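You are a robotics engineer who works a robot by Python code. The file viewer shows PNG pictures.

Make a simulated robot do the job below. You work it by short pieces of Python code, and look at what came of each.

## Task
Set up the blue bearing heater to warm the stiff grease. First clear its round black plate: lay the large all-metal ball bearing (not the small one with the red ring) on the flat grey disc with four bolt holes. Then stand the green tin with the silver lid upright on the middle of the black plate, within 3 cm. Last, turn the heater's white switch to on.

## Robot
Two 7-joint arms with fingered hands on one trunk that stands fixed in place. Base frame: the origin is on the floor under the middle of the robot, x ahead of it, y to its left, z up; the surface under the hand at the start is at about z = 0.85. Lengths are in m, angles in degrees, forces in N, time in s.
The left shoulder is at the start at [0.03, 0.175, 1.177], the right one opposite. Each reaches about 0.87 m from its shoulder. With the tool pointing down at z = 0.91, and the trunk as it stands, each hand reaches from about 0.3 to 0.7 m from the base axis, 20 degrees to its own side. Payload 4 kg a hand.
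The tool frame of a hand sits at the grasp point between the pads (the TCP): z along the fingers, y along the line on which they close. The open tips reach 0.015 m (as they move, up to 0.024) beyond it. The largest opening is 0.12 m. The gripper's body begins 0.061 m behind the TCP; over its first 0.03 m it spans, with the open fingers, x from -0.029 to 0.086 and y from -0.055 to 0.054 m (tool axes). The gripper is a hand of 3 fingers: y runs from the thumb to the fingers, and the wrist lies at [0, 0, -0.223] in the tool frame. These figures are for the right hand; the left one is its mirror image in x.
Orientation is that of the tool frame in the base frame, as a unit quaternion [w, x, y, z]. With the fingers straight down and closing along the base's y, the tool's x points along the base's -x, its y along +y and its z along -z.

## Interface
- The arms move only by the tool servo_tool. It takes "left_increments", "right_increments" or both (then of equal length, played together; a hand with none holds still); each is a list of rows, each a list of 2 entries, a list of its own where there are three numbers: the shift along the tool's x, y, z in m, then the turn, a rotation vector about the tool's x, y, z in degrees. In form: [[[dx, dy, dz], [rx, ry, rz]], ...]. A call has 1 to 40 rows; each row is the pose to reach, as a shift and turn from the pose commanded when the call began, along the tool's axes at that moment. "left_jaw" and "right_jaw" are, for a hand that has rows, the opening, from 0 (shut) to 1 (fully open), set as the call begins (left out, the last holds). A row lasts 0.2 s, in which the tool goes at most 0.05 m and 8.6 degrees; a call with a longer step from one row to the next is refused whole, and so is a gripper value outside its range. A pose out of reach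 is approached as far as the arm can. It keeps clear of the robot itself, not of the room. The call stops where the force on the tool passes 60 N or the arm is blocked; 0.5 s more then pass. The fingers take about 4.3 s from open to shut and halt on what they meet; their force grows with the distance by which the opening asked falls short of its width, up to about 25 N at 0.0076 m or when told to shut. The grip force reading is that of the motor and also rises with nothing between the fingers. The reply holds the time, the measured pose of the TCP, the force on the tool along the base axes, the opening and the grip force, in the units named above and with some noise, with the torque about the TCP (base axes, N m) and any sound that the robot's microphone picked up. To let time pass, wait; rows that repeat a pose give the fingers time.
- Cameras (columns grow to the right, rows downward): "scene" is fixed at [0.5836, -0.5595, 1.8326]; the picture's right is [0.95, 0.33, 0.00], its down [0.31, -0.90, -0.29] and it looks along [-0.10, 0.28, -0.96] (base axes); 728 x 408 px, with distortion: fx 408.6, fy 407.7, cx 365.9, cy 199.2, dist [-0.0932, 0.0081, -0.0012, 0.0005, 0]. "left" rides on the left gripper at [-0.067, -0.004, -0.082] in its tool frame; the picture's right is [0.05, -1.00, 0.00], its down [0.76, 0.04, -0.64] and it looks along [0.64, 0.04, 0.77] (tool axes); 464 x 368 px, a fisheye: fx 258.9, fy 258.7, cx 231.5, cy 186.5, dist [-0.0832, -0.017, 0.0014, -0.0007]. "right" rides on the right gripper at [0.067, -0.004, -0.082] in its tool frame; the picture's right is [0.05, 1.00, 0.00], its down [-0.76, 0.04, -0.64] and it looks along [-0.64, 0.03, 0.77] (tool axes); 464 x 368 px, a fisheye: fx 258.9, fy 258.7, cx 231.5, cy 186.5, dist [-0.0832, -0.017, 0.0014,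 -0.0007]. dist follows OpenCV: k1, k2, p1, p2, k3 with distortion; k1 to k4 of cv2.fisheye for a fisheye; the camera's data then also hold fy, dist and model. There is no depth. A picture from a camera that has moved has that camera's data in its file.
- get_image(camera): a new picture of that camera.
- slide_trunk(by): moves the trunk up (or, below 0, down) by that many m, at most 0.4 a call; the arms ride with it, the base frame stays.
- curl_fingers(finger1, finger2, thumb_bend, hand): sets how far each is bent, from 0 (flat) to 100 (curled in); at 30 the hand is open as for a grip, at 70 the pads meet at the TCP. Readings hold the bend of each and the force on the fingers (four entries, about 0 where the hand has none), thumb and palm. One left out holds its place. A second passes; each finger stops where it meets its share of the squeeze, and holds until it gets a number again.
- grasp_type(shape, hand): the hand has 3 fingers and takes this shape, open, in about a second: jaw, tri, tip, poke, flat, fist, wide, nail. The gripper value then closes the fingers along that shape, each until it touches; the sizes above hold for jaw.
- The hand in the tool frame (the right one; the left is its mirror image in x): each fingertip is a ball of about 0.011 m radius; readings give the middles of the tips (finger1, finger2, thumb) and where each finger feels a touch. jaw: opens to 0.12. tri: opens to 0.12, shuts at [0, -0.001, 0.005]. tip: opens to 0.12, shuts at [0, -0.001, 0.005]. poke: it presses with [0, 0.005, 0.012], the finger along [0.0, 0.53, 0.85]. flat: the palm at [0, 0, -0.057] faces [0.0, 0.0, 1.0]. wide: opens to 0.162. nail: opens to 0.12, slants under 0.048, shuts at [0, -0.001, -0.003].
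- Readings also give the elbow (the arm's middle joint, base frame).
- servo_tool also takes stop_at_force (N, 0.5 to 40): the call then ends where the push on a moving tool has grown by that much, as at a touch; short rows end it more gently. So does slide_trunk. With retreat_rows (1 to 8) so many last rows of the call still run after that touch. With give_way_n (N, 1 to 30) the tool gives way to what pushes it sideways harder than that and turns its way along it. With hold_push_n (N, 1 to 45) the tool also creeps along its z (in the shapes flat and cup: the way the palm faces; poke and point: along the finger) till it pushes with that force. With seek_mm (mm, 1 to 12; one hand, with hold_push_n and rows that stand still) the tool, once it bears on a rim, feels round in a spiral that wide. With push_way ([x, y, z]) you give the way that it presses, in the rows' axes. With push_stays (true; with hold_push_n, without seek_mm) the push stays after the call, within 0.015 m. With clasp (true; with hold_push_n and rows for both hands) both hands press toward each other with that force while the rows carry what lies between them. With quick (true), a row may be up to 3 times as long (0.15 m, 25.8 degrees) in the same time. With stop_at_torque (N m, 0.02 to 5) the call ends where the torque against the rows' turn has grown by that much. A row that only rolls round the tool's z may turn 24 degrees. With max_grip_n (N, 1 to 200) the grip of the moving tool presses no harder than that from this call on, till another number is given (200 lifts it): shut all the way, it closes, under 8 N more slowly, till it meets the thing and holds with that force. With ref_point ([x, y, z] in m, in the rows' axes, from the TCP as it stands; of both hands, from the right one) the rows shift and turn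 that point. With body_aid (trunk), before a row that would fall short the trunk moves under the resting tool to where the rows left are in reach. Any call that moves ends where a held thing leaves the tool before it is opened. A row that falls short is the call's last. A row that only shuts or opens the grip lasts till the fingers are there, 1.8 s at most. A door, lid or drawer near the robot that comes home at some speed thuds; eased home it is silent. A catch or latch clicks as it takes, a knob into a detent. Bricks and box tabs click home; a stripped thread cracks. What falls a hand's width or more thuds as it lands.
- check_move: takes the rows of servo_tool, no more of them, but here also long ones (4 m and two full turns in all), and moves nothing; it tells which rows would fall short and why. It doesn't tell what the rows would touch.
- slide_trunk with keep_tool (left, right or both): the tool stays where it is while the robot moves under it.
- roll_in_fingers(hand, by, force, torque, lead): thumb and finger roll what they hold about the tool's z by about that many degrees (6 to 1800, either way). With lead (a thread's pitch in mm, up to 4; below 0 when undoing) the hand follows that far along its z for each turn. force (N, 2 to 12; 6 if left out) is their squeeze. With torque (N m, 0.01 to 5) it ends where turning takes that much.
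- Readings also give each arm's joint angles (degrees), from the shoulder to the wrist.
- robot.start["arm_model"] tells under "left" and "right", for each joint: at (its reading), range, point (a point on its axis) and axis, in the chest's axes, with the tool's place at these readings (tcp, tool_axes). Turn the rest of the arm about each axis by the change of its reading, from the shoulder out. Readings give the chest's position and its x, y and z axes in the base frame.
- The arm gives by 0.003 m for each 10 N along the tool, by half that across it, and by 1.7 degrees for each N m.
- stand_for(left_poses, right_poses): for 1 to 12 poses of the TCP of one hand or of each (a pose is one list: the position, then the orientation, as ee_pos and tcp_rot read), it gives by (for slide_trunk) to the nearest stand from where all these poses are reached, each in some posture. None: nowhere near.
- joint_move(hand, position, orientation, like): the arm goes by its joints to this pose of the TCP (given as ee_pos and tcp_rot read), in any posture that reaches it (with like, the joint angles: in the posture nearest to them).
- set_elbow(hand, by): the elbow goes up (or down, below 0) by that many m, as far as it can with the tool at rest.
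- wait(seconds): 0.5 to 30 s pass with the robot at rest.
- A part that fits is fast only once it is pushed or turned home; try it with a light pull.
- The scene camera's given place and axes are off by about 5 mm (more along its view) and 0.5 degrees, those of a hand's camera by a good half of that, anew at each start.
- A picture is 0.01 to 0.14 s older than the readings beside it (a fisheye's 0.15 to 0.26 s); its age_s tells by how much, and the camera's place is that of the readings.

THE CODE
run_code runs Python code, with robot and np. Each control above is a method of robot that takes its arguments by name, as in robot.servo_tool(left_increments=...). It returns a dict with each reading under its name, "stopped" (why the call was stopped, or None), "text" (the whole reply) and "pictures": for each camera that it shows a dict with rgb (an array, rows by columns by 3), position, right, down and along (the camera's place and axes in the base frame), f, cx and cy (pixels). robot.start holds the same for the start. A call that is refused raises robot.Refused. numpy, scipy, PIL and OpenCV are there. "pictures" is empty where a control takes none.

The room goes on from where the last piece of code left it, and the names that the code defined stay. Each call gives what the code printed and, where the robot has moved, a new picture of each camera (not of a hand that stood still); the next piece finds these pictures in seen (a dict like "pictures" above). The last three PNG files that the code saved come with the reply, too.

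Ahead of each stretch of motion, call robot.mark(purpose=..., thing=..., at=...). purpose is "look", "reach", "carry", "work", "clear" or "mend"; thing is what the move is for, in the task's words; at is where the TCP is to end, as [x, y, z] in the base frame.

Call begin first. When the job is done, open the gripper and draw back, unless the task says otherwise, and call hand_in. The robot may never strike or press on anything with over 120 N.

Request:
begin()

```text
The code runs in /workdir/runs/start0.
time_s: 0.0
left_ee_pos: [0.4738, -0.0886, 1.2169]
left_tcp_rot: [0.0, -0.001, 1.0, -0.001]
left_ft_force: [-0.1, -0.3, 0.0]
left_torque: [0.02, 0.0, 0.03]
left_grip_width: 0.12
left_grasp_force: 0.1
left_shape: jaw
left_bend: [30.0, 30.0, 30.0]
left_finger forces: [0.1, 0.0, 0.1, 0.0, 0.1, 0.0]
left_fingertips: [[-0.0148, 0.0704, 0.005], [0.0158, 0.0712, 0.0057], [0.0006, -0.0724, 0.0033]]
left_joint angles: [-44.4, 43.9, -13.1, 64.7, -7.5, 83.6, 125.5]
left_elbow: [0.2176, 0.0839, 1.4374]
right_ee_pos: [0.3009, -0.4445, 1.1973]
right_tcp_rot: [0.0, 0.0, 1.0, 0.001]
right_ft_force: [-0.9, -0.4, 0.1]
right_torque: [-0.01, 0.0, 0.03]
right_grip_width: 0.1199
right_grasp_force: 0.2
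right_shape: jaw
right_bend: [30.0, 30.0, 30.0]
right_finger forces: [0.0, 0.0, 0.0, 0.0, 0.0, 0.0]
right_fingertips: [[0.0142, 0.0698, 0.005], [-0.0155, 0.0709, 0.0053], [0.0005, -0.0726, 0.0038]]
right_joint angles: [31.6, -4.5, -0.3, 103.9, -18.0, 70.6, -117.4]
right_elbow: [0.0373, -0.2956, 1.4897]
trunk travel left (down, up): [-0.238, 0.302]
chest position: [0.0, -0.0005, 1.1767]
chest axes: [[1.0, -0.0002, -0.0003], [0.0002, 1.0, 0.0], [0.0003, 0.0, 1.0]]
at 0 s; pictures: scene, right, left
```

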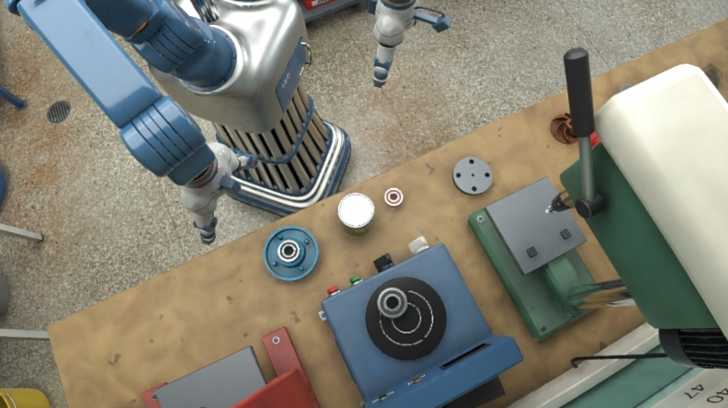

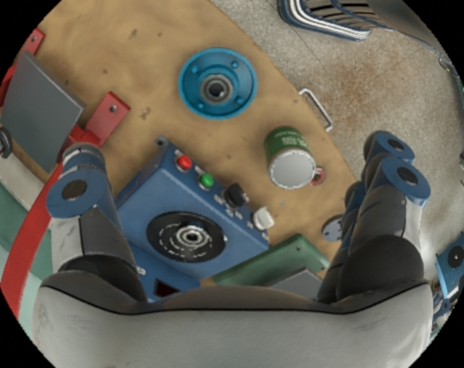

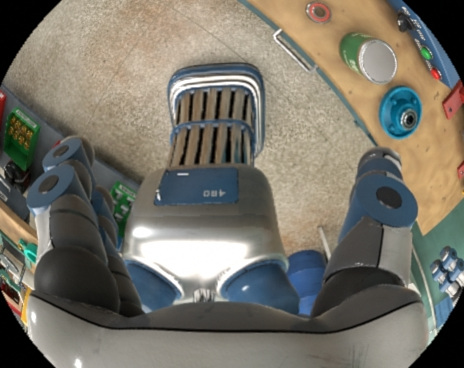

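```python
import cv2, json
from PIL import Image
S=robot.start
print(S.keys())
for k,p in S['pictures'].items():
    print(k,{a:(b if a!='rgb' else b.shape) for a,b in p.items()})
print(S['arm_model'])
def crop(p,box,sc,name):
    im=Image.fromarray(np.asarray(p['rgb']).astype(np.uint8)).crop(box)
    im=im.resize((im.width*sc,im.height*sc),Image.BICUBIC); im.save(name)
P0=S['pictures']
crop(P0['scene'],(240,140,540,408),4,'a.png')
crop(P0['right'],(100,30,360,310),4,'b.png')
crop(P0['left'],(280,0,464,160),5,'c.png')
```

```text
dict_keys(['stopped', 'text', 'time_s', 'left_ee_pos', 'left_tcp_rot', 'left_ft_force', 'left_torque', 'left_grip_width', 'left_grasp_force', 'left_shape', 'left_bend', 'left_finger forces', 'left_fingertips', 'left_joint angles', 'left_elbow', 'right_ee_pos', 'right_tcp_rot', 'right_ft_force', 'right_torque', 'right_grip_width', 'right_grasp_force', 'right_shape', 'right_bend', 'right_finger forces', 'right_fingertips', 'right_joint angles', 'right_elbow', 'trunk travel left (down, up)', 'chest position', 'chest axes', 'pictures', 'arm_model'])
scene {'position': array([ 0.5836, -0.5595,  1.8326]), 'right': array([0.9453, 0.3262, 0.    ]), 'down': array([ 0.312 , -0.904 , -0.2922]), 'along': array([-0.0953,  0.2763, -0.9563]), 'f': 408.6, 'cx': 365.9, 'cy': 199.2, 'fy': 407.7, 'dist': array([-0.0932,  0.0081, -0.0012,  0.0005,  0.    ]), 'model': 'radial', 'age_s': 0.108, 'rgb': (408, 728, 3)}
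right {'position': array([ 0.234 , -0.446 ,  1.2782]), 'right': array([-5.270e-02,  9.986e-01,  3.000e-04]), 'down': array([0.7656, 0.0401, 0.6421]), 'along': array([ 0.6411,  0.0341, -0.7666]), 'f': 258.9, 'cx': 231.5, 'cy': 186.5, 'fy': 258.7, 'dist': array([-0.0832, -0.017 ,  0.0014, -0.0007]), 'model': 'fisheye', 'age_s': 0.235, 'rgb': (368, 464, 3)}
left {'position': array([ 0.5412, -0.0941,  1.2987]), 'right': array([-0.0556, -0.9984, -0.0017]), 'down': array([-0.7641,  0.0415,  0.6437]), 'along': array([-0.6426,  0.0371, -0.7653]), 'f': 258.9, 'cx': 231.5, 'cy': 186.5, 'fy': 258.7, 'dist': array([-0.0832, -0.017 ,  0.0014, -0.0007]), 'model': 'fisheye', 'age_s': 0.206, 'rgb': (368, 464, 3)}
{'left': {'at': [-44.38, 43.91, -13.14, 64.69, -7.51, 83.6, 125.5], 'range': [[-129.0, 129.0], [-84.0, 118.0], [-147.0, 147.0], [2.0, 147.0], [-164.0, 164.0], [-115.0, 115.0], [-172.0, 172.0]], 'point': [[0.0297, 0.1202, -0.1501], [0.0296, 0.1751, 0.0002], [0.0791, 0.1542, 0.0844], [0.2183, 0.0862, 0.2621], [0.3038, 0.031, 0.2866], [0.4728, -0.0896, 0.2634], [0.4728, -0.0896, 0.1934]], 'axis': [[-0.0003, 0.3429, 0.9394], [0.6995, 0.6714, -0.2449], [-0.4954, 0.2086, -0.8433], [0.5641, 0.8154, -0.1298], [-0.8089, 0.5773, 0.1111], [0.5809, 0.814, 0.0001], [-0.0003, 0.0001, 1.0]], 'slides': [False, False, False, False, False, False, False], 'tcp': [0.4728, -0.0896, 0.0408], 'tool_axes': [[-1.0, 0.0002, -0.0003], [0.0002, 1.0, -0.0001], [0.0003, -0.0001, -1.0]]}, 'right': {'at': [31.63, -4.47, -0.25, 103.86, -17.99, 70.62, -117.36], 'range': [[-129.0, 129.0], [-84.0, 118.0], [-147.0, 147.0], [2.0, 147.0], [-164.0, 164.0], [-115.0, 115.0], [-172.0, 172.0]], 'point': [[0.0297, -0.1201, -0.1501], [0.0296, -0.175, 0.0002], [0.023, -0.2052, 0.0951], [0.038, -0.2947, 0.3127], [0.1253, -0.3524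, 0.3124], [0.3003, -0.443, 0.2431], [0.3004, -0.443, 0.1731]], 'axis': [[0.0003, 0.3429, -0.9394], [0.5243, 0.7999, 0.2921], [-0.0666, -0.3034, 0.9505], [0.5281, 0.7976, 0.2916], [0.8379, -0.4335, -0.3317], [0.4596, 0.8881, 0.0003], [0.0003, 0.0001, -1.0]], 'slides': [False, False, False, False, False, False, False], 'tcp': [0.3004, -0.4429, 0.0205], 'tool_axes': [[-1.0, 0.0, -0.0003], [0.0, 1.0, 0.0001], [0.0003, 0.0001, -1.0]]}}
at 0 s; pictures: a.png, b.png, c.png
```

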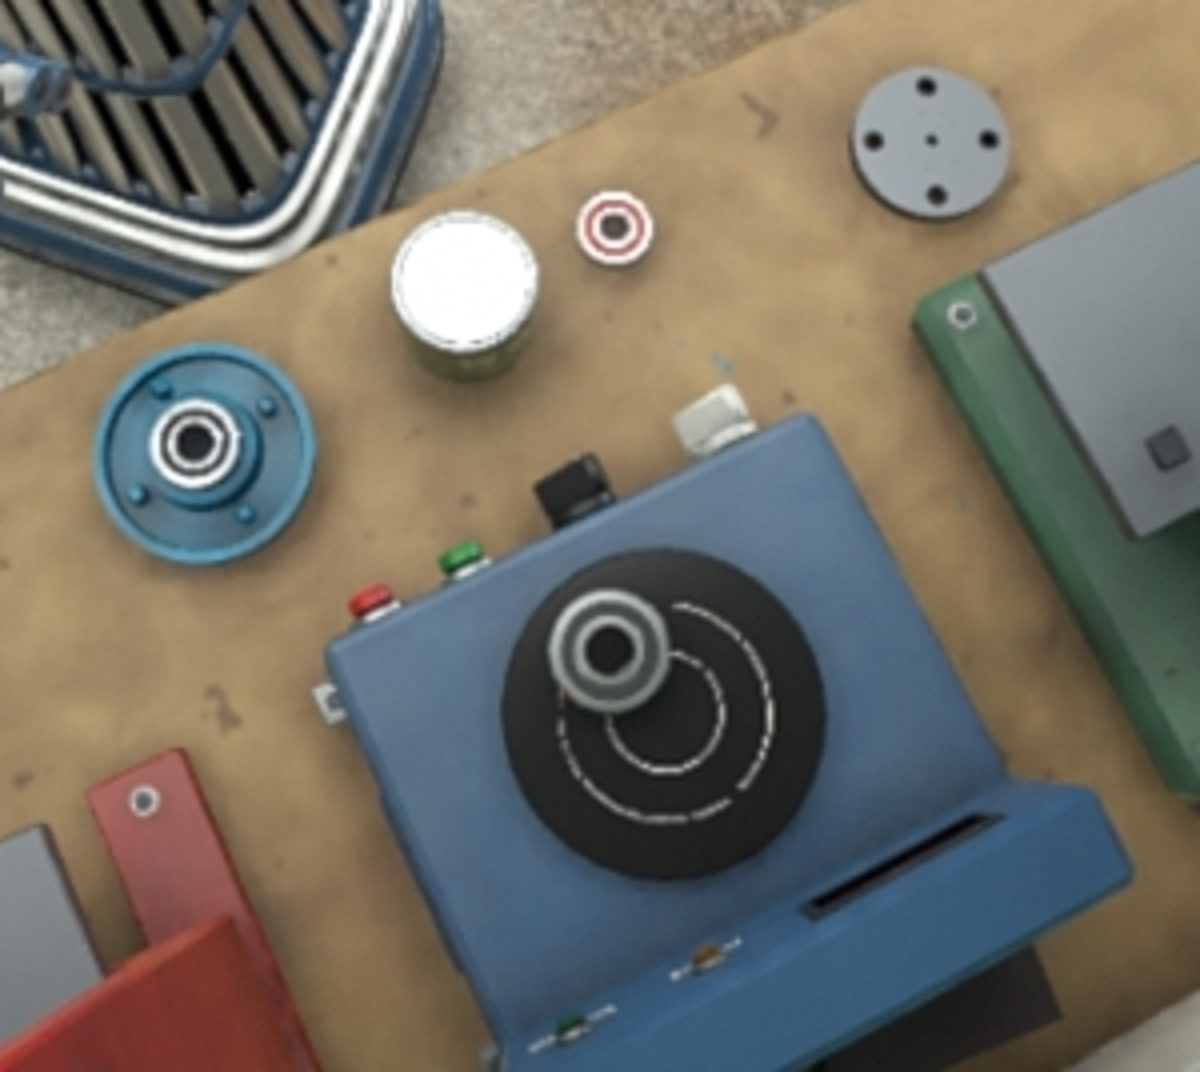

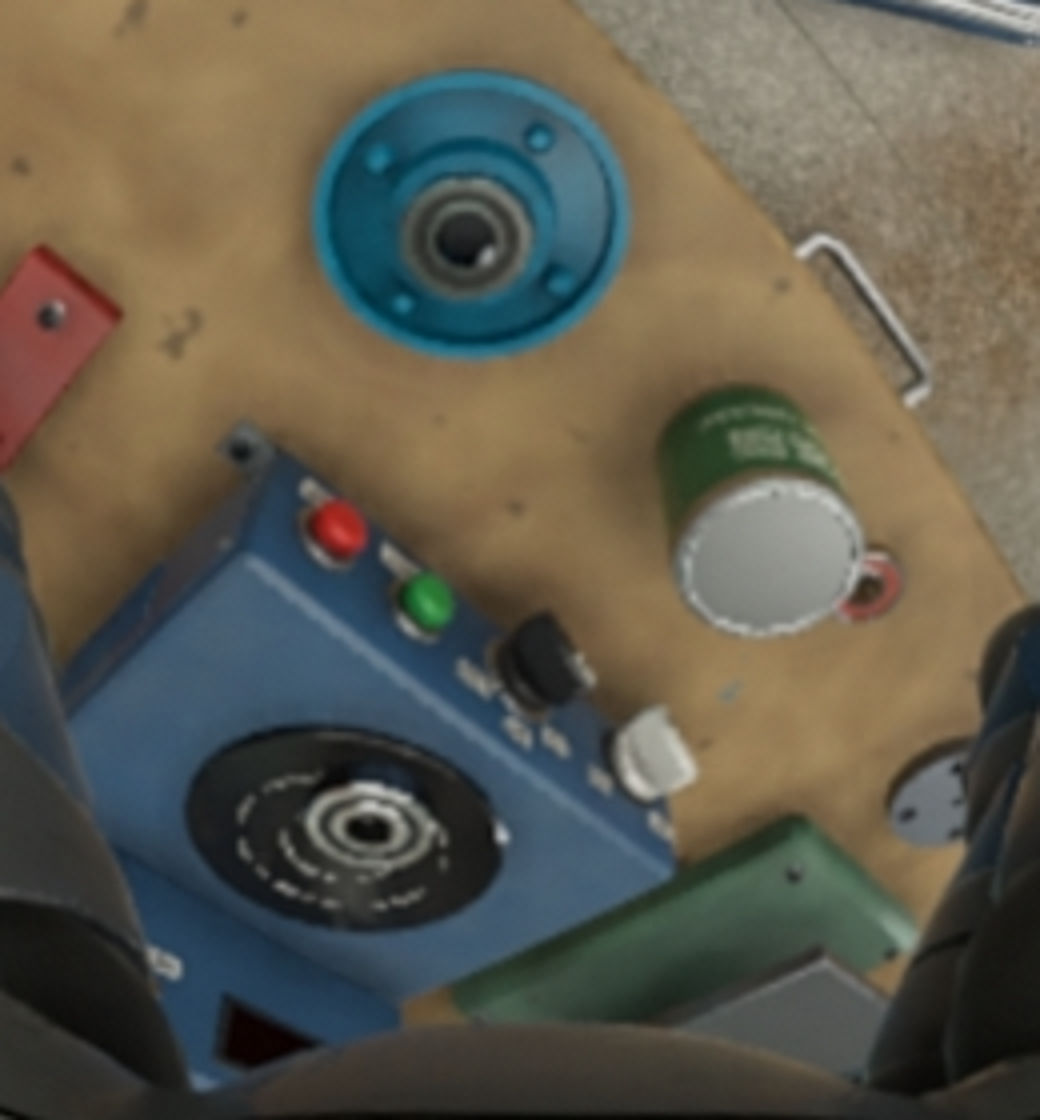

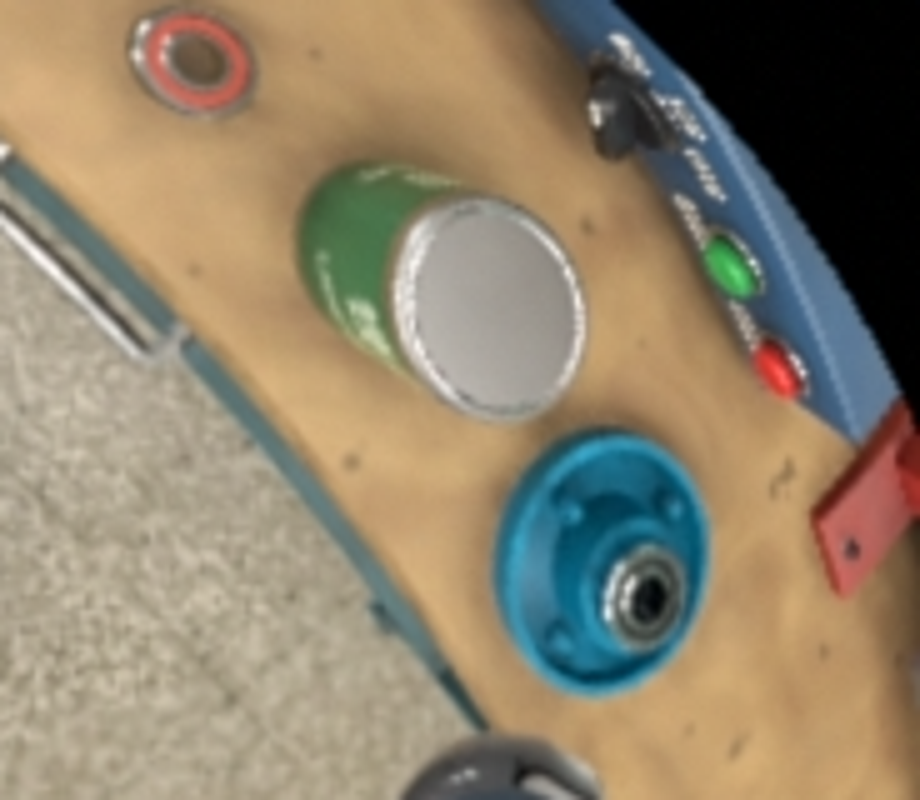

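```python
from scipy.spatial.transform import Rotation as R, Slerp
def Km(p): return np.array([[p['f'],0,p['cx']],[0,p['fy'],p['cy']],[0,0,1.]])
def ray(p,uv):
    pts=np.array([[uv]],dtype=np.float64)
    if p['model']=='fisheye':
        n=cv2.fisheye.undistortPoints(pts,Km(p),np.array(p['dist'],float))[0,0]
    else:
        n=cv2.undistortPoints(pts,Km(p),np.array(p['dist'],float))[0,0]
    d=n[0]*np.array(p['right'])+n[1]*np.array(p['down'])+np.array(p['along'])
    return np.array(p['position']),d/np.linalg.norm(d)
def onz(p,uv,z):
    o,d=ray(p,uv); return o+d*(z-o[2])/d[2]
def proj(p,X):
    X=np.atleast_2d(np.array(X,float))-np.array(p['position'])
    c=np.stack([X@p['right'],X@p['down'],X@p['along']],1)
    if p['model']=='fisheye':
        r=np.hypot(c[:,0],c[:,1]); th=np.arctan2(r,c[:,2]); k=p['dist']
        td=th*(1+k[0]*th**2+k[1]*th**4+k[2]*th**6+k[3]*th**8)
        return np.stack([p['f']*td*c[:,0]/(r+1e-12)+p['cx'],p['fy']*td*c[:,1]/(r+1e-12)+p['cy']],1)
    return cv2.projectPoints(c.reshape(-1,1,3),np.zeros(3),np.zeros(3),Km(p),np.array(p['dist'],float))[0].reshape(-1,2)
def tri(obs):
    A=np.zeros((3,3));b=np.zeros(3);rs=[]
    for p,uv in obs:
        o,d=ray(p,uv); M=np.eye(3)-np.outer(d,d); A+=M;b+=M@o; rs.append((o,M))
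    X=np.linalg.solve(A,b)
    return X.round(4),[round(float(np.linalg.norm(M@(X-o))),4) for o,M in rs]
def uc(box,sc): return lambda x,y:(box[0]+(x+.5)/sc-.5,box[1]+(y+.5)/sc-.5)
a=uc((240,140),4); b=uc((100,30),4); c=uc((280,0),5)
s,r,l=P0['scene'],P0['right'],P0['left']
print('tin top',tri([(s,a(465,281)),(r,b(769,555)),(l,c(491,307))]))
print('small bearing',tri([(s,a(614,227)),(r,b(868,587)),(l,c(197,62))]))
print('blue top',tri([(s,a(195,442)),(r,b(466,238)),(l,c(647,599))]))
print('red btn',tri([(s,a(370,597)),(r,b(340,527)),(l,c(775,370))]))
print('green btn',tri([(s,a(461,553)),(r,b(429,599)),(l,c(730,267))]))
print('big bearing',tri([(s,a(609,651)),(r,b(369,827))]))
print('plate',tri([(s,a(664,712)),(r,b(343,832))]))
print('red bolt',tri([(s,a(144,800)),(r,b(51,316)),(l,c(852,548))]))
print('green bolt',tri([(s,a(962,315)),(r,b(795,873))]))
print('white sw',tri([(s,a(710,412)),(r,b(667,748))]))
print('heater top corner R',tri([(s,a(333,655)),(r,b(247,560))]))
print('heater top corner L',tri([(s,a(812,420)),(r,b(668,870))]))
print('spot',tri([(s,a(466,500)),(r,b(516,508)),(l,c(587,225))]))
print('spot',tri([(s,a(332,262)),(r,b(781,287)),(l,c(351,462))]))
for z in (.85,.86):
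  print(onz(s,a(931,140),z),onz(s,a(853,140),z),onz(s,a(1009,140),z))
# top-down ortho
def ortho(p,z,xr,yr,res=0.001):
    xs=np.arange(xr[1],xr[0],-res); ys=np.arange(yr[1],yr[0],-res)
    X,Y=np.meshgrid(xs,ys,indexing='ij')
    uv=proj(p,np.stack([X.ravel(),Y.ravel(),np.full(X.size,z)],1)).reshape(X.shape+(2,)).astype(np.float32)
    return cv2.remap(np.asarray(p['rgb']).astype(np.uint8),uv[...,0],uv[...,1],cv2.INTER_CUBIC)
o=ortho(s,.85,(0,1.1),(-1,0.3))
for x in np.arange(0,1.11,.1):
    cv2.line(o,(0,int((1.1-x)*1000)),(1300,int((1.1-x)*1000)),(255,255,0),1); cv2.putText(o,'%.1f'%x,(0,int((1.1-x)*1000)),0,.6,(255,255,0),2)
for y in np.arange(-1,.31,.1):
    cv2.line(o,(int((.3-y)*1000),0),(int((.3-y)*1000),1100),(255,255,0),1); cv2.putText(o,'%.1f'%y,(int((.3-y)*1000),20),0,.6,(255,255,0),2)
Image.fromarray(o).save('a.png')
crop(s,(364,0,728,408),3,'b.png')
```

```text
tin top (array([ 0.4821, -0.3298,  0.9273]), [0.0021, 0.0005, 0.0024])
small bearing (array([ 0.5509, -0.2458,  0.8538]), [0.003, 0.0015, 0.0031])
blue top (array([ 0.3617, -0.4639,  0.8895]), [0.0026, 0.0007, 0.0025])
red btn (array([ 0.4921, -0.5151,  0.9061]), [0.0036, 0.0002, 0.0038])
green btn (array([ 0.5315, -0.4757,  0.9069]), [0.0032, 0.0013, 0.0042])
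big bearing (array([ 0.6213, -0.5026,  0.9686]), [0.001, 0.001])
plate (array([ 0.6599, -0.5216,  0.9423]), [0.0011, 0.0011])
red bolt (array([ 0.4047, -0.6636,  0.8597]), [0.0035, 0.0016, 0.0036])
green bolt (array([ 0.7649, -0.2413,  0.8852]), [0.0005, 0.0005])
white sw (array([ 0.6377, -0.3489,  0.8931]), [0.0006, 0.0006])
heater top corner R (array([ 0.4846, -0.5506,  0.9417]), [0.0015, 0.0015])
heater top corner L (array([ 0.6903, -0.3445,  0.9374]), [0.0008, 0.0008])
spot (array([ 0.5206, -0.4373,  0.8421]), [0.004, 0.0008, 0.0039])
spot (array([ 0.3891, -0.3225,  0.8415]), [0.0028, 0.0013, 0.0019])
[ 0.72352523 -0.12338484  0.85      ] [ 0.6755959  -0.14004049  0.85      ] [ 0.77178727 -0.10658905  0.85      ]
[ 0.7221012  -0.12782322  0.86      ] [ 0.67465965 -0.14430937  0.86      ] [ 0.76987207 -0.11119836  0.86      ]
at 0 s; pictures: a.png, b.png
```

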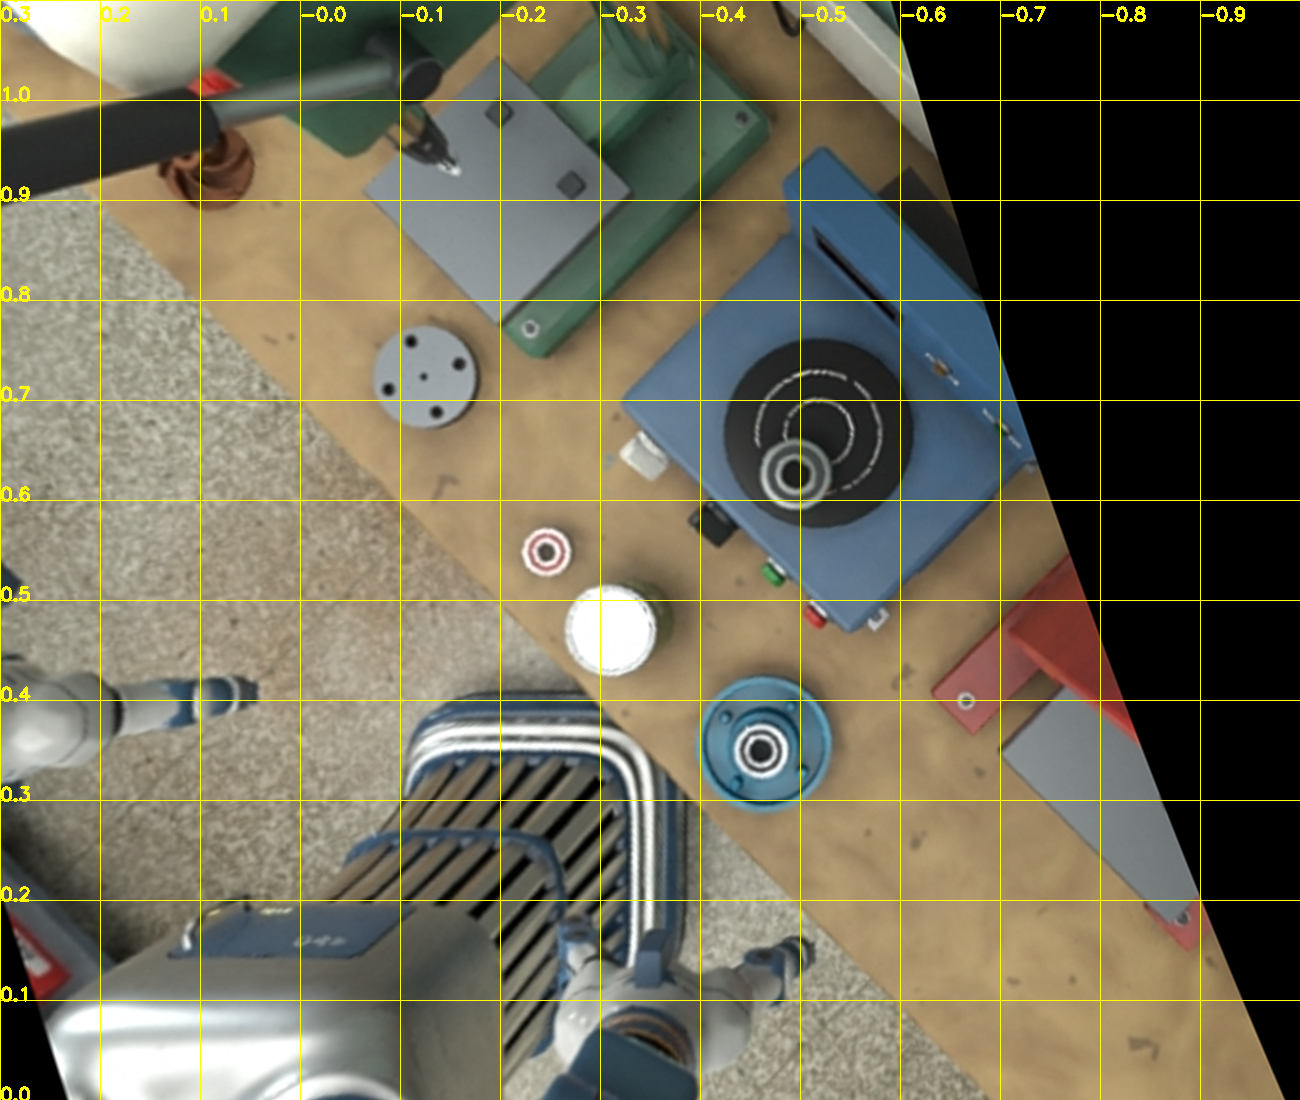

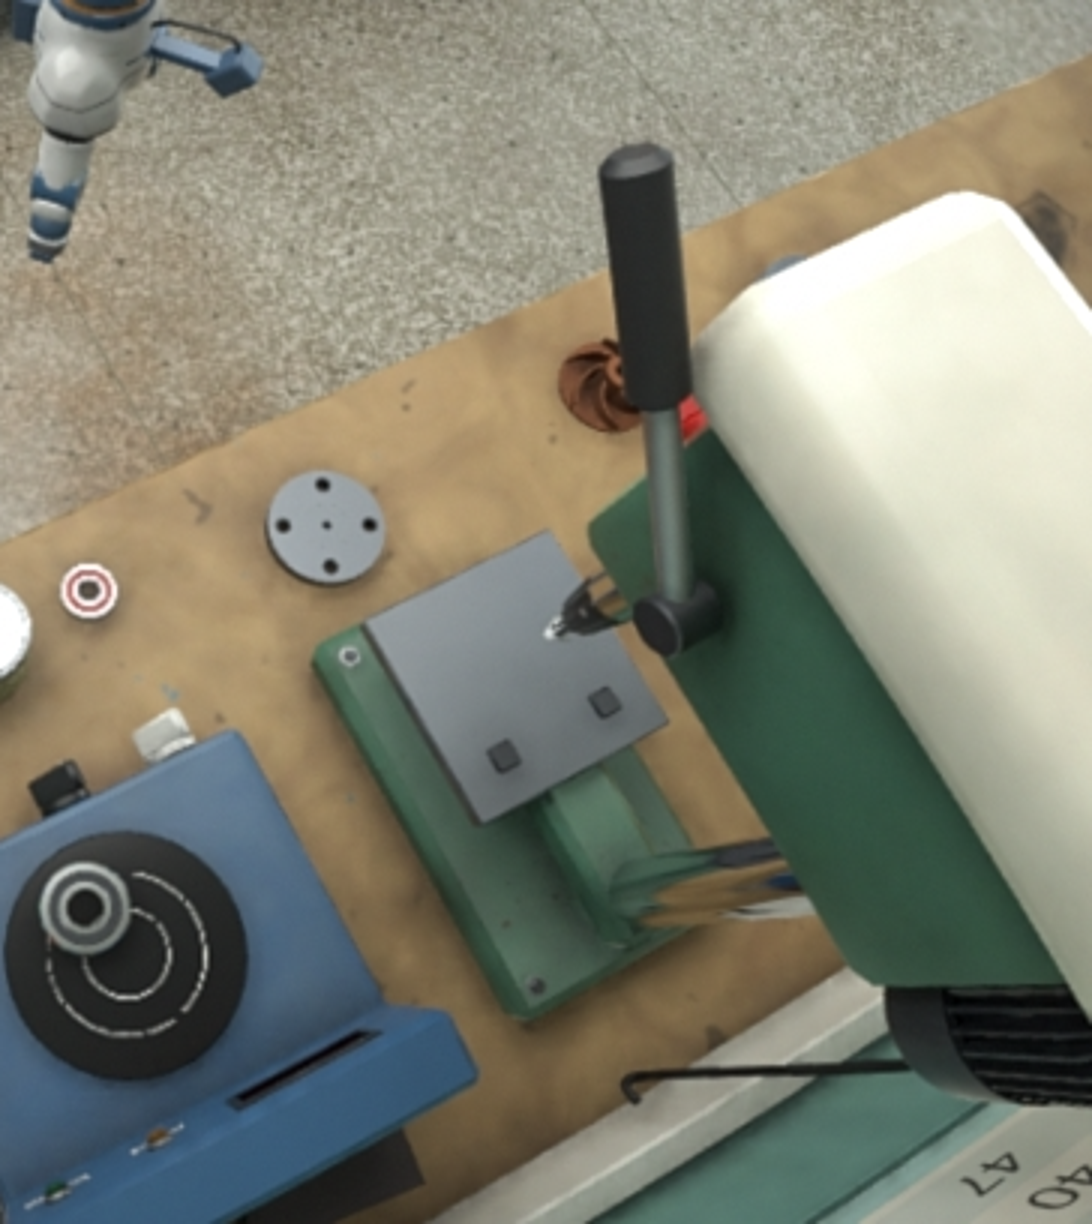

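```python
from scipy.optimize import least_squares, minimize
AM=S['arm_model']
def fk(hand,q,chest=np.array([0,-0.0005,1.1767]),full=False):
    m=AM[hand]; Rm=np.eye(3); t=np.zeros(3); pts=[]
    for i in range(7):
        p=np.array(m['point'][i]); ax=np.array(m['axis'][i]); ax/=np.linalg.norm(ax)
        pts.append(Rm@p+t+chest)
        Ri=R.from_rotvec(ax*np.radians(q[i]-m['at'][i])).as_matrix()
        t=Rm@(p-Ri@p)+t; Rm=Rm@Ri
    P=Rm@np.array(m['tcp'])+t+chest; O=Rm@np.array(m['tool_axes']).T
    return (P,O,pts) if full else (P,O)
for e in (2,5,10,15,20,25,30,40):
    q=list(AM['right']['at']); q[3]=e
    P,O,pts=fk('right',q,full=True); print(e,np.linalg.norm(pts[5]-pts[1]).round(4))
R0=R.from_matrix(np.diag([-1.,1,-1]))
def ori(yaw,tilt,roll=0,spin=0):
    # fingers lean outward (along yaw) by tilt
    return R.from_euler('z',yaw,degrees=True)*R.from_euler('x',roll,degrees=True)*R.from_euler('y',-tilt,degrees=True)*R0*R.from_euler('z',spin,degrees=True)
def q_of(Rr): x=Rr.as_quat(); return [float(x[3]),float(x[0]),float(x[1]),float(x[2])]
def R_of(q): return R.from_quat([q[1],q[2],q[3],q[0]])
print(ori(-29,15).as_matrix().round(2))
for name,p,yaw in (('bearing',[.621,-.503,.972],-29),('disc',[.722,-.127,.885],4),('plate',[.66,-.522,1.0],-29)):
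    for t in (8,10,12,14,16,18,20,24,28):
        res=robot.stand_for(right_poses=[p+q_of(ori(yaw,t))])
        print(name,t,res.get('by'),)
print(res['text'])
U=np.array([1,1,0])/2**.5; V=np.array([1,-1,0])/2**.5
for nm,uv in (('hub',(585,208)),('lever end',(576,52)),('head corner',(560,175)),('chuck',(548,210))):
    o,d=ray(s,uv)
    for u in (.35,.38,.41,.455):
        print(nm,u,(o+d*(u-o@U)/(d@U)).round(3))
print(onz(r,b(890,953),.885)@U)
print('drill table corner',tri([(s,a(981,270)),(r,b(822,955))]))
```

```text
2 0.6411
5 0.6425
10 0.6438
15 0.6439
20 0.6428
25 0.6404
30 0.6368
40 0.6261
[[-0.84  0.48  0.23]
 [ 0.47  0.87 -0.13]
 [-0.26  0.   -0.97]]
bearing 8 None
bearing 10 None
bearing 12 None
bearing 14 None
bearing 16 None
bearing 18 0.0
bearing 20 0.0
bearing 24 0.0
bearing 28 0.0
disc 8 None
disc 10 None
disc 12 None
disc 14 None
disc 16 None
disc 18 None
disc 20 None
disc 24 None
disc 28 -0.2
plate 8 None
plate 10 None
plate 12 None
plate 14 None
plate 16 None
plate 18 None
plate 20 None
plate 24 None
plate 28 None
by: None
hub 0.35 [ 0.818 -0.323  1.31 ]
hub 0.38 [ 0.839 -0.302  1.263]
hub 0.41 [ 0.86  -0.281  1.216]
hub 0.455 [ 0.892 -0.249  1.146]
lever end 0.35 [ 0.711 -0.216  1.464]
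lever end 0.38 [ 0.722 -0.185  1.43 ]
lever end 0.41 [ 0.734 -0.154  1.397]
lever end 0.455 [ 0.751 -0.108  1.347]
head corner 0.35 [ 0.778 -0.283  1.302]
head corner 0.38 [ 0.796 -0.258  1.255]
head corner 0.41 [ 0.813 -0.233  1.207]
head corner 0.455 [ 0.84  -0.196  1.135]
chuck 0.35 [ 0.801 -0.306  1.221]
chuck 0.38 [ 0.82  -0.283  1.166]
chuck 0.41 [ 0.84  -0.26   1.111]
chuck 0.455 [ 0.869 -0.226  1.028]
0.5272350223004019
drill table corner (array([ 0.7547, -0.2373,  0.9579]), [0.0001, 0.0001])
at 0 s; pictures: scene
```

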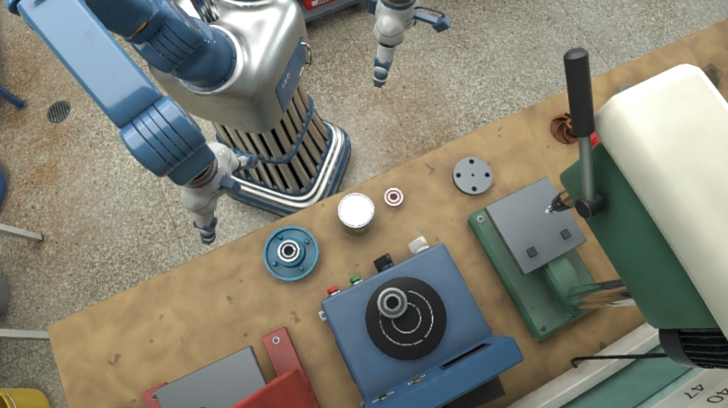

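```python
last=S
def pose(hand,res=None):
    res=res or last
    return np.array(res[hand+'_ee_pos']),R_of(res[hand+'_tcp_rot'])
def rows_from(p0,r0,poses):
    return [[(r0.inv().apply(np.array(p)-p0)).tolist(),np.degrees((r0.inv()*rr).as_rotvec()).tolist()] for p,rr in poses]
p0,r0=pose('right')
for name,p,yaw,ts in (('bearing',[.621,-.503,.972],-29,(10,12,14,16,18)),('disc',[.722,-.127,.885+.09],4,(14,16,18,20,22,24,26)),('plate',[.66,-.522,1.0],-29,(22,25,28,31,34))):
    for t in ts:
        res=robot.check_move(right_increments=rows_from(p0,r0,[(p,ori(yaw,t))]))
        print(name,t,res['text'])
print(res.keys())
```

```text
bearing 10 every row is in reach
right fingertips at the last pose, as now bent (base frame): [[0.643, -0.434, 0.964], [0.668, -0.448, 0.969], [0.586, -0.565, 0.969]]
bearing 12 every row is in reach
right fingertips at the last pose, as now bent (base frame): [[0.643, -0.434, 0.964], [0.669, -0.448, 0.97], [0.587, -0.565, 0.969]]
bearing 14 every row is in reach
right fingertips at the last pose, as now bent (base frame): [[0.643, -0.434, 0.963], [0.669, -0.448, 0.97], [0.587, -0.565, 0.969]]
bearing 16 every row is in reach
right fingertips at the last pose, as now bent (base frame): [[0.643, -0.434, 0.963], [0.669, -0.448, 0.971], [0.587, -0.565, 0.969]]
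bearing 18 every row is in reach
right fingertips at the last pose, as now bent (base frame): [[0.644, -0.435, 0.962], [0.669, -0.448, 0.972], [0.587, -0.565, 0.969]]
disc 14 right hand would fall short: row 1 (row 1: the arm would meet the other arm; short by 0.047 m and 1.0 degrees; the last pose is in reach with the trunk moved by 0.1 m; with body_aid the robot looks for a place from which the rows are in reach)
right fingertips at the last pose, as now bent (base frame): [[0.704, -0.057, 0.966], [0.733, -0.055, 0.973], [0.728, -0.198, 0.971]]
disc 16 right hand would fall short: row 1 (row 1: the arm would meet the other arm; short by 0.024 m and 1.0 degrees; the last pose is in reach with the trunk moved by 0.1 m; with body_aid the robot looks for a place from which the rows are in reach)
right fingertips at the last pose, as now bent (base frame): [[0.704, -0.057, 0.965], [0.733, -0.055, 0.973], [0.728, -0.198, 0.971]]
disc 18 right hand would fall short: row 1 (row 1: the arm would meet the other arm; short by 0.024 m and 1.0 degrees; the last pose is in reach with the trunk moved by 0.1 m; with body_aid the robot looks for a place from which the rows are in reach)
right fingertips at the last pose, as now bent (base frame): [[0.704, -0.057, 0.965], [0.733, -0.055, 0.974], [0.728, -0.198, 0.971]]
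disc 20 right hand would fall short: row 1 (row 1: the arm would meet the other arm; short by 0.012 m and 0.0 degrees; the last pose is in reach with the trunk moved by 0.1 m; with body_aid the robot looks for a place from which the rows are in reach)
right fingertips at the last pose, as now bent (base frame): [[0.705, -0.057, 0.964], [0.733, -0.055, 0.974], [0.728, -0.198, 0.971]]
disc 22 right hand would fall short: row 1 (row 1: the arm would meet the other arm; short by 0.012 m and 0.0 degrees; the last pose is in reach with the trunk moved by 0.1 m; with body_aid the robot looks for a place from which the rows are in reach)
right fingertips at the last pose, as now bent (base frame): [[0.705, -0.057, 0.964], [0.733, -0.055, 0.975], [0.728, -0.198, 0.971]]
disc 24 right hand would fall short: row 1 (row 1: the arm would meet the other arm; short by 0.012 m and 1.0 degrees; the last pose is in reach with the trunk moved by -0.05 m; with body_aid the robot looks for a place from which the rows are in reach)
right fingertips at the last pose, as now bent (base frame): [[0.705, -0.057, 0.963], [0.733, -0.055, 0.976], [0.728, -0.198, 0.972]]
disc 26 right hand would fall short: row 1 (row 1: the arm would meet the other arm; short by 0.011 m and 0.0 degrees; the last pose is in reach with the trunk moved by -0.05 m; with body_aid the robot looks for a place from which the rows are in reach)
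right fingertips at the last pose, as now bent (base frame): [[0.706, -0.057, 0.963], [0.733, -0.055, 0.976], [0.728, -0.198, 0.972]]
plate 22 every row is in reach
right fingertips at the last pose, as now bent (base frame): [[0.683, -0.454, 0.989], [0.708, -0.467, 1.001], [0.626, -0.584, 0.997]]
plate 25 every row is in reach
right fingertips at the last pose, as now bent (base frame): [[0.684, -0.454, 0.989], [0.708, -0.467, 1.002], [0.626, -0.584, 0.997]]
plate 28 every row is in reach
right fingertips at the last pose, as now bent (base frame): [[0.684, -0.454, 0.988], [0.707, -0.467, 1.002], [0.626, -0.585, 0.997]]
plate 31 every row is in reach
right fingertips at the last pose, as now bent (base frame): [[0.685, -0.455, 0.988], [0.707, -0.467, 1.003], [0.626, -0.585, 0.997]]
plate 34 every row is in reach
right fingertips at the last pose, as now bent (base frame): [[0.685, -0.455, 0.987], [0.707, -0.467, 1.004], [0.626, -0.585, 0.997]]
dict_keys(['stopped', 'text', 'every row is in reach', 'right fingertips at the last pose, as now bent (base frame)', 'pictures'])
at 0 s; pictures: scene
```

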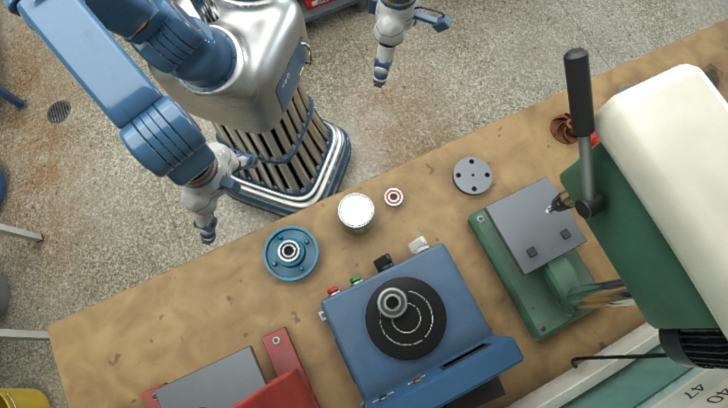

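```python
from scipy.interpolate import CubicSpline, PchipInterpolator
def path(p0,r0,wps,n=None,step=0.035,ang=6.5,ease=True):
    ps=np.array([p0]+[w[0] for w in wps],float); rs=R.concatenate([r0]+[w[1] for w in wps])
    d=[max(np.linalg.norm(ps[i+1]-ps[i])/step,np.degrees((rs[i].inv()*rs[i+1]).magnitude())/ang,1e-3) for i in range(len(wps))]
    T=np.r_[0,np.cumsum(d)]
    if n is None: n=max(2,int(np.ceil(T[-1]*(1.25 if ease else 1))))
    x=np.arange(1,n+1)/n
    if ease: x=0.55*x+0.45*(0.5-0.5*np.cos(np.pi*x))
    t=np.clip(x*T[-1],0,T[-1])
    cs=PchipInterpolator(T,ps); sl=Slerp(T,rs)
    return [(cs(tt),sl(tt)) for tt in t]
def show(res,hands=('right',)):
    print('stopped',res['stopped'],'t',res['time_s'],'chest',res.get('chest position'))
    for h in hands:
        for k in ('ee_pos','tcp_rot','ft_force','torque','grip_width','grasp_force','bend','finger forces','fingertips','joint angles','elbow'):
            print(' ',h,k,res.get(h+'_'+k))
    for k in res:
        if k not in S: print('  *',k,res[k])
pl,rl=pose('left'); pr,rr=pose('right')
Rpre=np.array([0.595,-0.488,1.05]); Lpark=np.array([0.52,0.12,1.19])
PR=path(pr,rr,[([0.50,-0.47,1.13],ori(-20,9)),(Rpre,ori(-29,13))],n=14)
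PL=path(pl,rl,[(Lpark,ori(-35,40))],n=14)
rowsR=rows_from(pr,rr,PR); rowsL=rows_from(pl,rl,PL)
print(robot.check_move(right_increments=rowsR,left_increments=rowsL)['text'])
for t in (13,15,17,19):
    ext=[([.621,-.503,.972],ori(-29,13)),([.61,-.49,1.02],ori(-29,13)),([.64,-.3,1.02],ori(-12,t)),([.722,-.127,.975],ori(4,t))]
    print(t,robot.check_move(right_increments=rows_from(pr,rr,PR+ext),left_increments=rowsL+[rowsL[-1]]*4)['text'])
```

```text
every row is in reach
left fingertips at the last pose, as now bent (base frame): [[0.573, 0.168, 1.197], [0.554, 0.182, 1.177], [0.48, 0.059, 1.188]]
right fingertips at the last pose, as now bent (base frame): [[0.617, -0.419, 1.041], [0.643, -0.433, 1.048], [0.561, -0.55, 1.047]]
13 every row is in reach
left fingertips at the last pose, as now bent (base frame): [[0.573, 0.168, 1.197], [0.554, 0.182, 1.177], [0.48, 0.059, 1.188]]
right fingertips at the last pose, as now bent (base frame): [[0.704, -0.057, 0.966], [0.733, -0.055, 0.973], [0.728, -0.198, 0.971]]
15 every row is in reach
left fingertips at the last pose, as now bent (base frame): [[0.573, 0.168, 1.197], [0.554, 0.182, 1.177], [0.48, 0.059, 1.188]]
right fingertips at the last pose, as now bent (base frame): [[0.704, -0.057, 0.965], [0.733, -0.055, 0.973], [0.728, -0.198, 0.971]]
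17 every row is in reach
left fingertips at the last pose, as now bent (base frame): [[0.573, 0.168, 1.197], [0.554, 0.182, 1.177], [0.48, 0.059, 1.188]]
right fingertips at the last pose, as now bent (base frame): [[0.704, -0.057, 0.965], [0.733, -0.055, 0.974], [0.728, -0.198, 0.971]]
19 every row is in reach
left fingertips at the last pose, as now bent (base frame): [[0.573, 0.168, 1.197], [0.554, 0.182, 1.177], [0.48, 0.059, 1.188]]
right fingertips at the last pose, as now bent (base frame): [[0.704, -0.057, 0.964], [0.733, -0.055, 0.974], [0.728, -0.198, 0.971]]
at 0 s; pictures: scene
```

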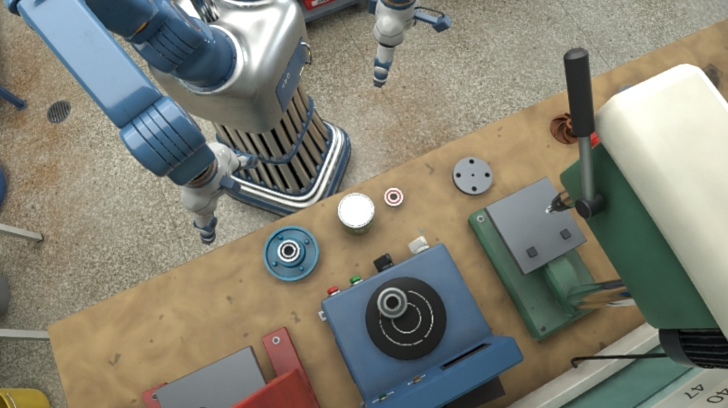

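```python
Lpark=np.array([0.54,0.11,1.17])
PL=path(pl,rl,[(Lpark,ori(-40,56))],n=14)
rowsL=rows_from(pl,rl,PL)
ck=robot.check_move(right_increments=rows_from(pr,rr,PR+ext),left_increments=rowsL+[rowsL[-1]]*4)['text']; print(ck)
if ck.startswith('every'):
    robot.mark(purpose='reach',thing='large all-metal ball bearing',at=Rpre.tolist())
    last=robot.servo_tool(right_increments=rowsR,left_increments=rowsL,right_jaw=0.75)
    show(last,('right','left'))
    cmd={'right':PR[-1],'left':PL[-1]}
```

```text
every row is in reach
left fingertips at the last pose, as now bent (base frame): [[0.595, 0.155, 1.18], [0.582, 0.166, 1.156], [0.495, 0.052, 1.169]]
right fingertips at the last pose, as now bent (base frame): [[0.704, -0.057, 0.964], [0.733, -0.055, 0.974], [0.728, -0.198, 0.971]]
stopped None t 3.3 chest [0.0, -0.0004, 1.1767]
  right ee_pos [0.5954, -0.4862, 1.0508]
  right tcp_rot [0.109, 0.25, 0.962, -0.03]
  right ft_force [0.7, -0.7, -0.8]
  right torque [0.01, 0.01, 0.03]
  right grip_width 0.0897
  right grasp_force 0.0
  right bend [40.0, 40.0, 40.0]
  right finger forces [0.0, 0.0, 0.0, 0.0, 0.0, 0.1]
  right fingertips [[0.0151, 0.0547, 0.0055], [-0.0147, 0.0545, 0.0051], [0.0005, -0.0562, 0.003]]
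  right joint angles [23.6, 45.9, -2.0, 54.9, -20.3, 58.5, -80.0]
  right elbow [0.2701, -0.3446, 1.3337]
  left ee_pos [0.5411, 0.1093, 1.1706]
  left tcp_rot [0.438, 0.304, 0.831, -0.16]
  left ft_force [-0.1, 0.3, 0.5]
  left torque [-0.01, -0.01, 0.03]
  left grip_width 0.12
  left grasp_force 0.0
  left bend [30.0, 30.0, 30.0]
  left finger forces [0.0, 0.0, 0.0, 0.0, 0.1, 0.0]
  left fingertips [[-0.0148, 0.0704, 0.005], [0.0158, 0.0712, 0.0057], [0.0006, -0.0724, 0.0033]]
  left joint angles [42.3, 20.9, 48.8, 117.8, 23.1, 7.8, 19.1]
  left elbow [0.1527, 0.3507, 1.4349]
  * left joints allow a turn about the tool's z of [280.0, -190.0]
  * right joints allow a turn about the tool's z of [280.0, -100.0]
at 3 s; pictures: scene, right, left
```

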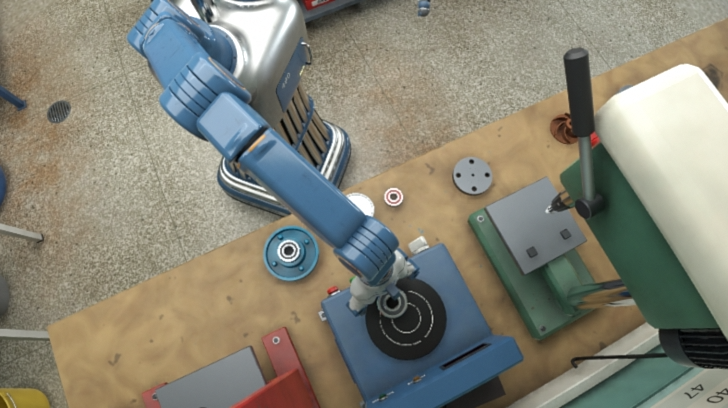

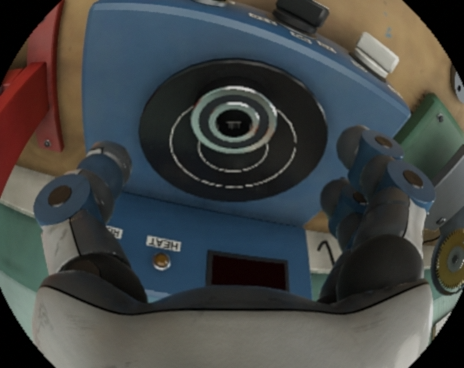

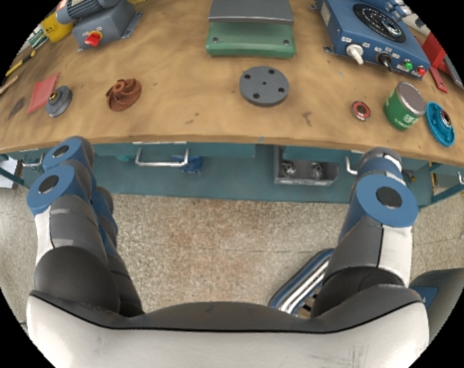

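```python
def avg(cam,n=5):
    ps=[robot.get_image(camera=cam)['pictures'][cam] for _ in range(n)]
    p=dict(ps[-1]); p['rgb']=np.mean([np.asarray(x['rgb'],float) for x in ps],0).round().astype(np.uint8)
    for k in ('position','right','down','along'): p[k]=np.mean([x[k] for x in ps],0)
    return p
P1={k:avg(k) for k in ('scene','right','left')}
print({k:(P1[k]['position'],P1[k]['along']) for k in P1})
crop(P1['right'],(130,40,340,220),6,'a.png')
crop(P1['left'],(200,0,464,160),5,'b.png')
crop(P1['scene'],(350,150,510,370),6,'c.png')
```

```text
{'scene': (array([ 0.5836, -0.5595,  1.8326]), array([-0.0953,  0.2763, -0.9563])), 'right': (array([ 0.5193, -0.4488,  1.1139]), array([ 0.7128, -0.3597, -0.6021])), 'left': (array([0.5165, 0.1237, 1.2719]), array([ 0.2277, -0.1474, -0.9625]))}
at 3 s; pictures: a.png, b.png, c.png
```

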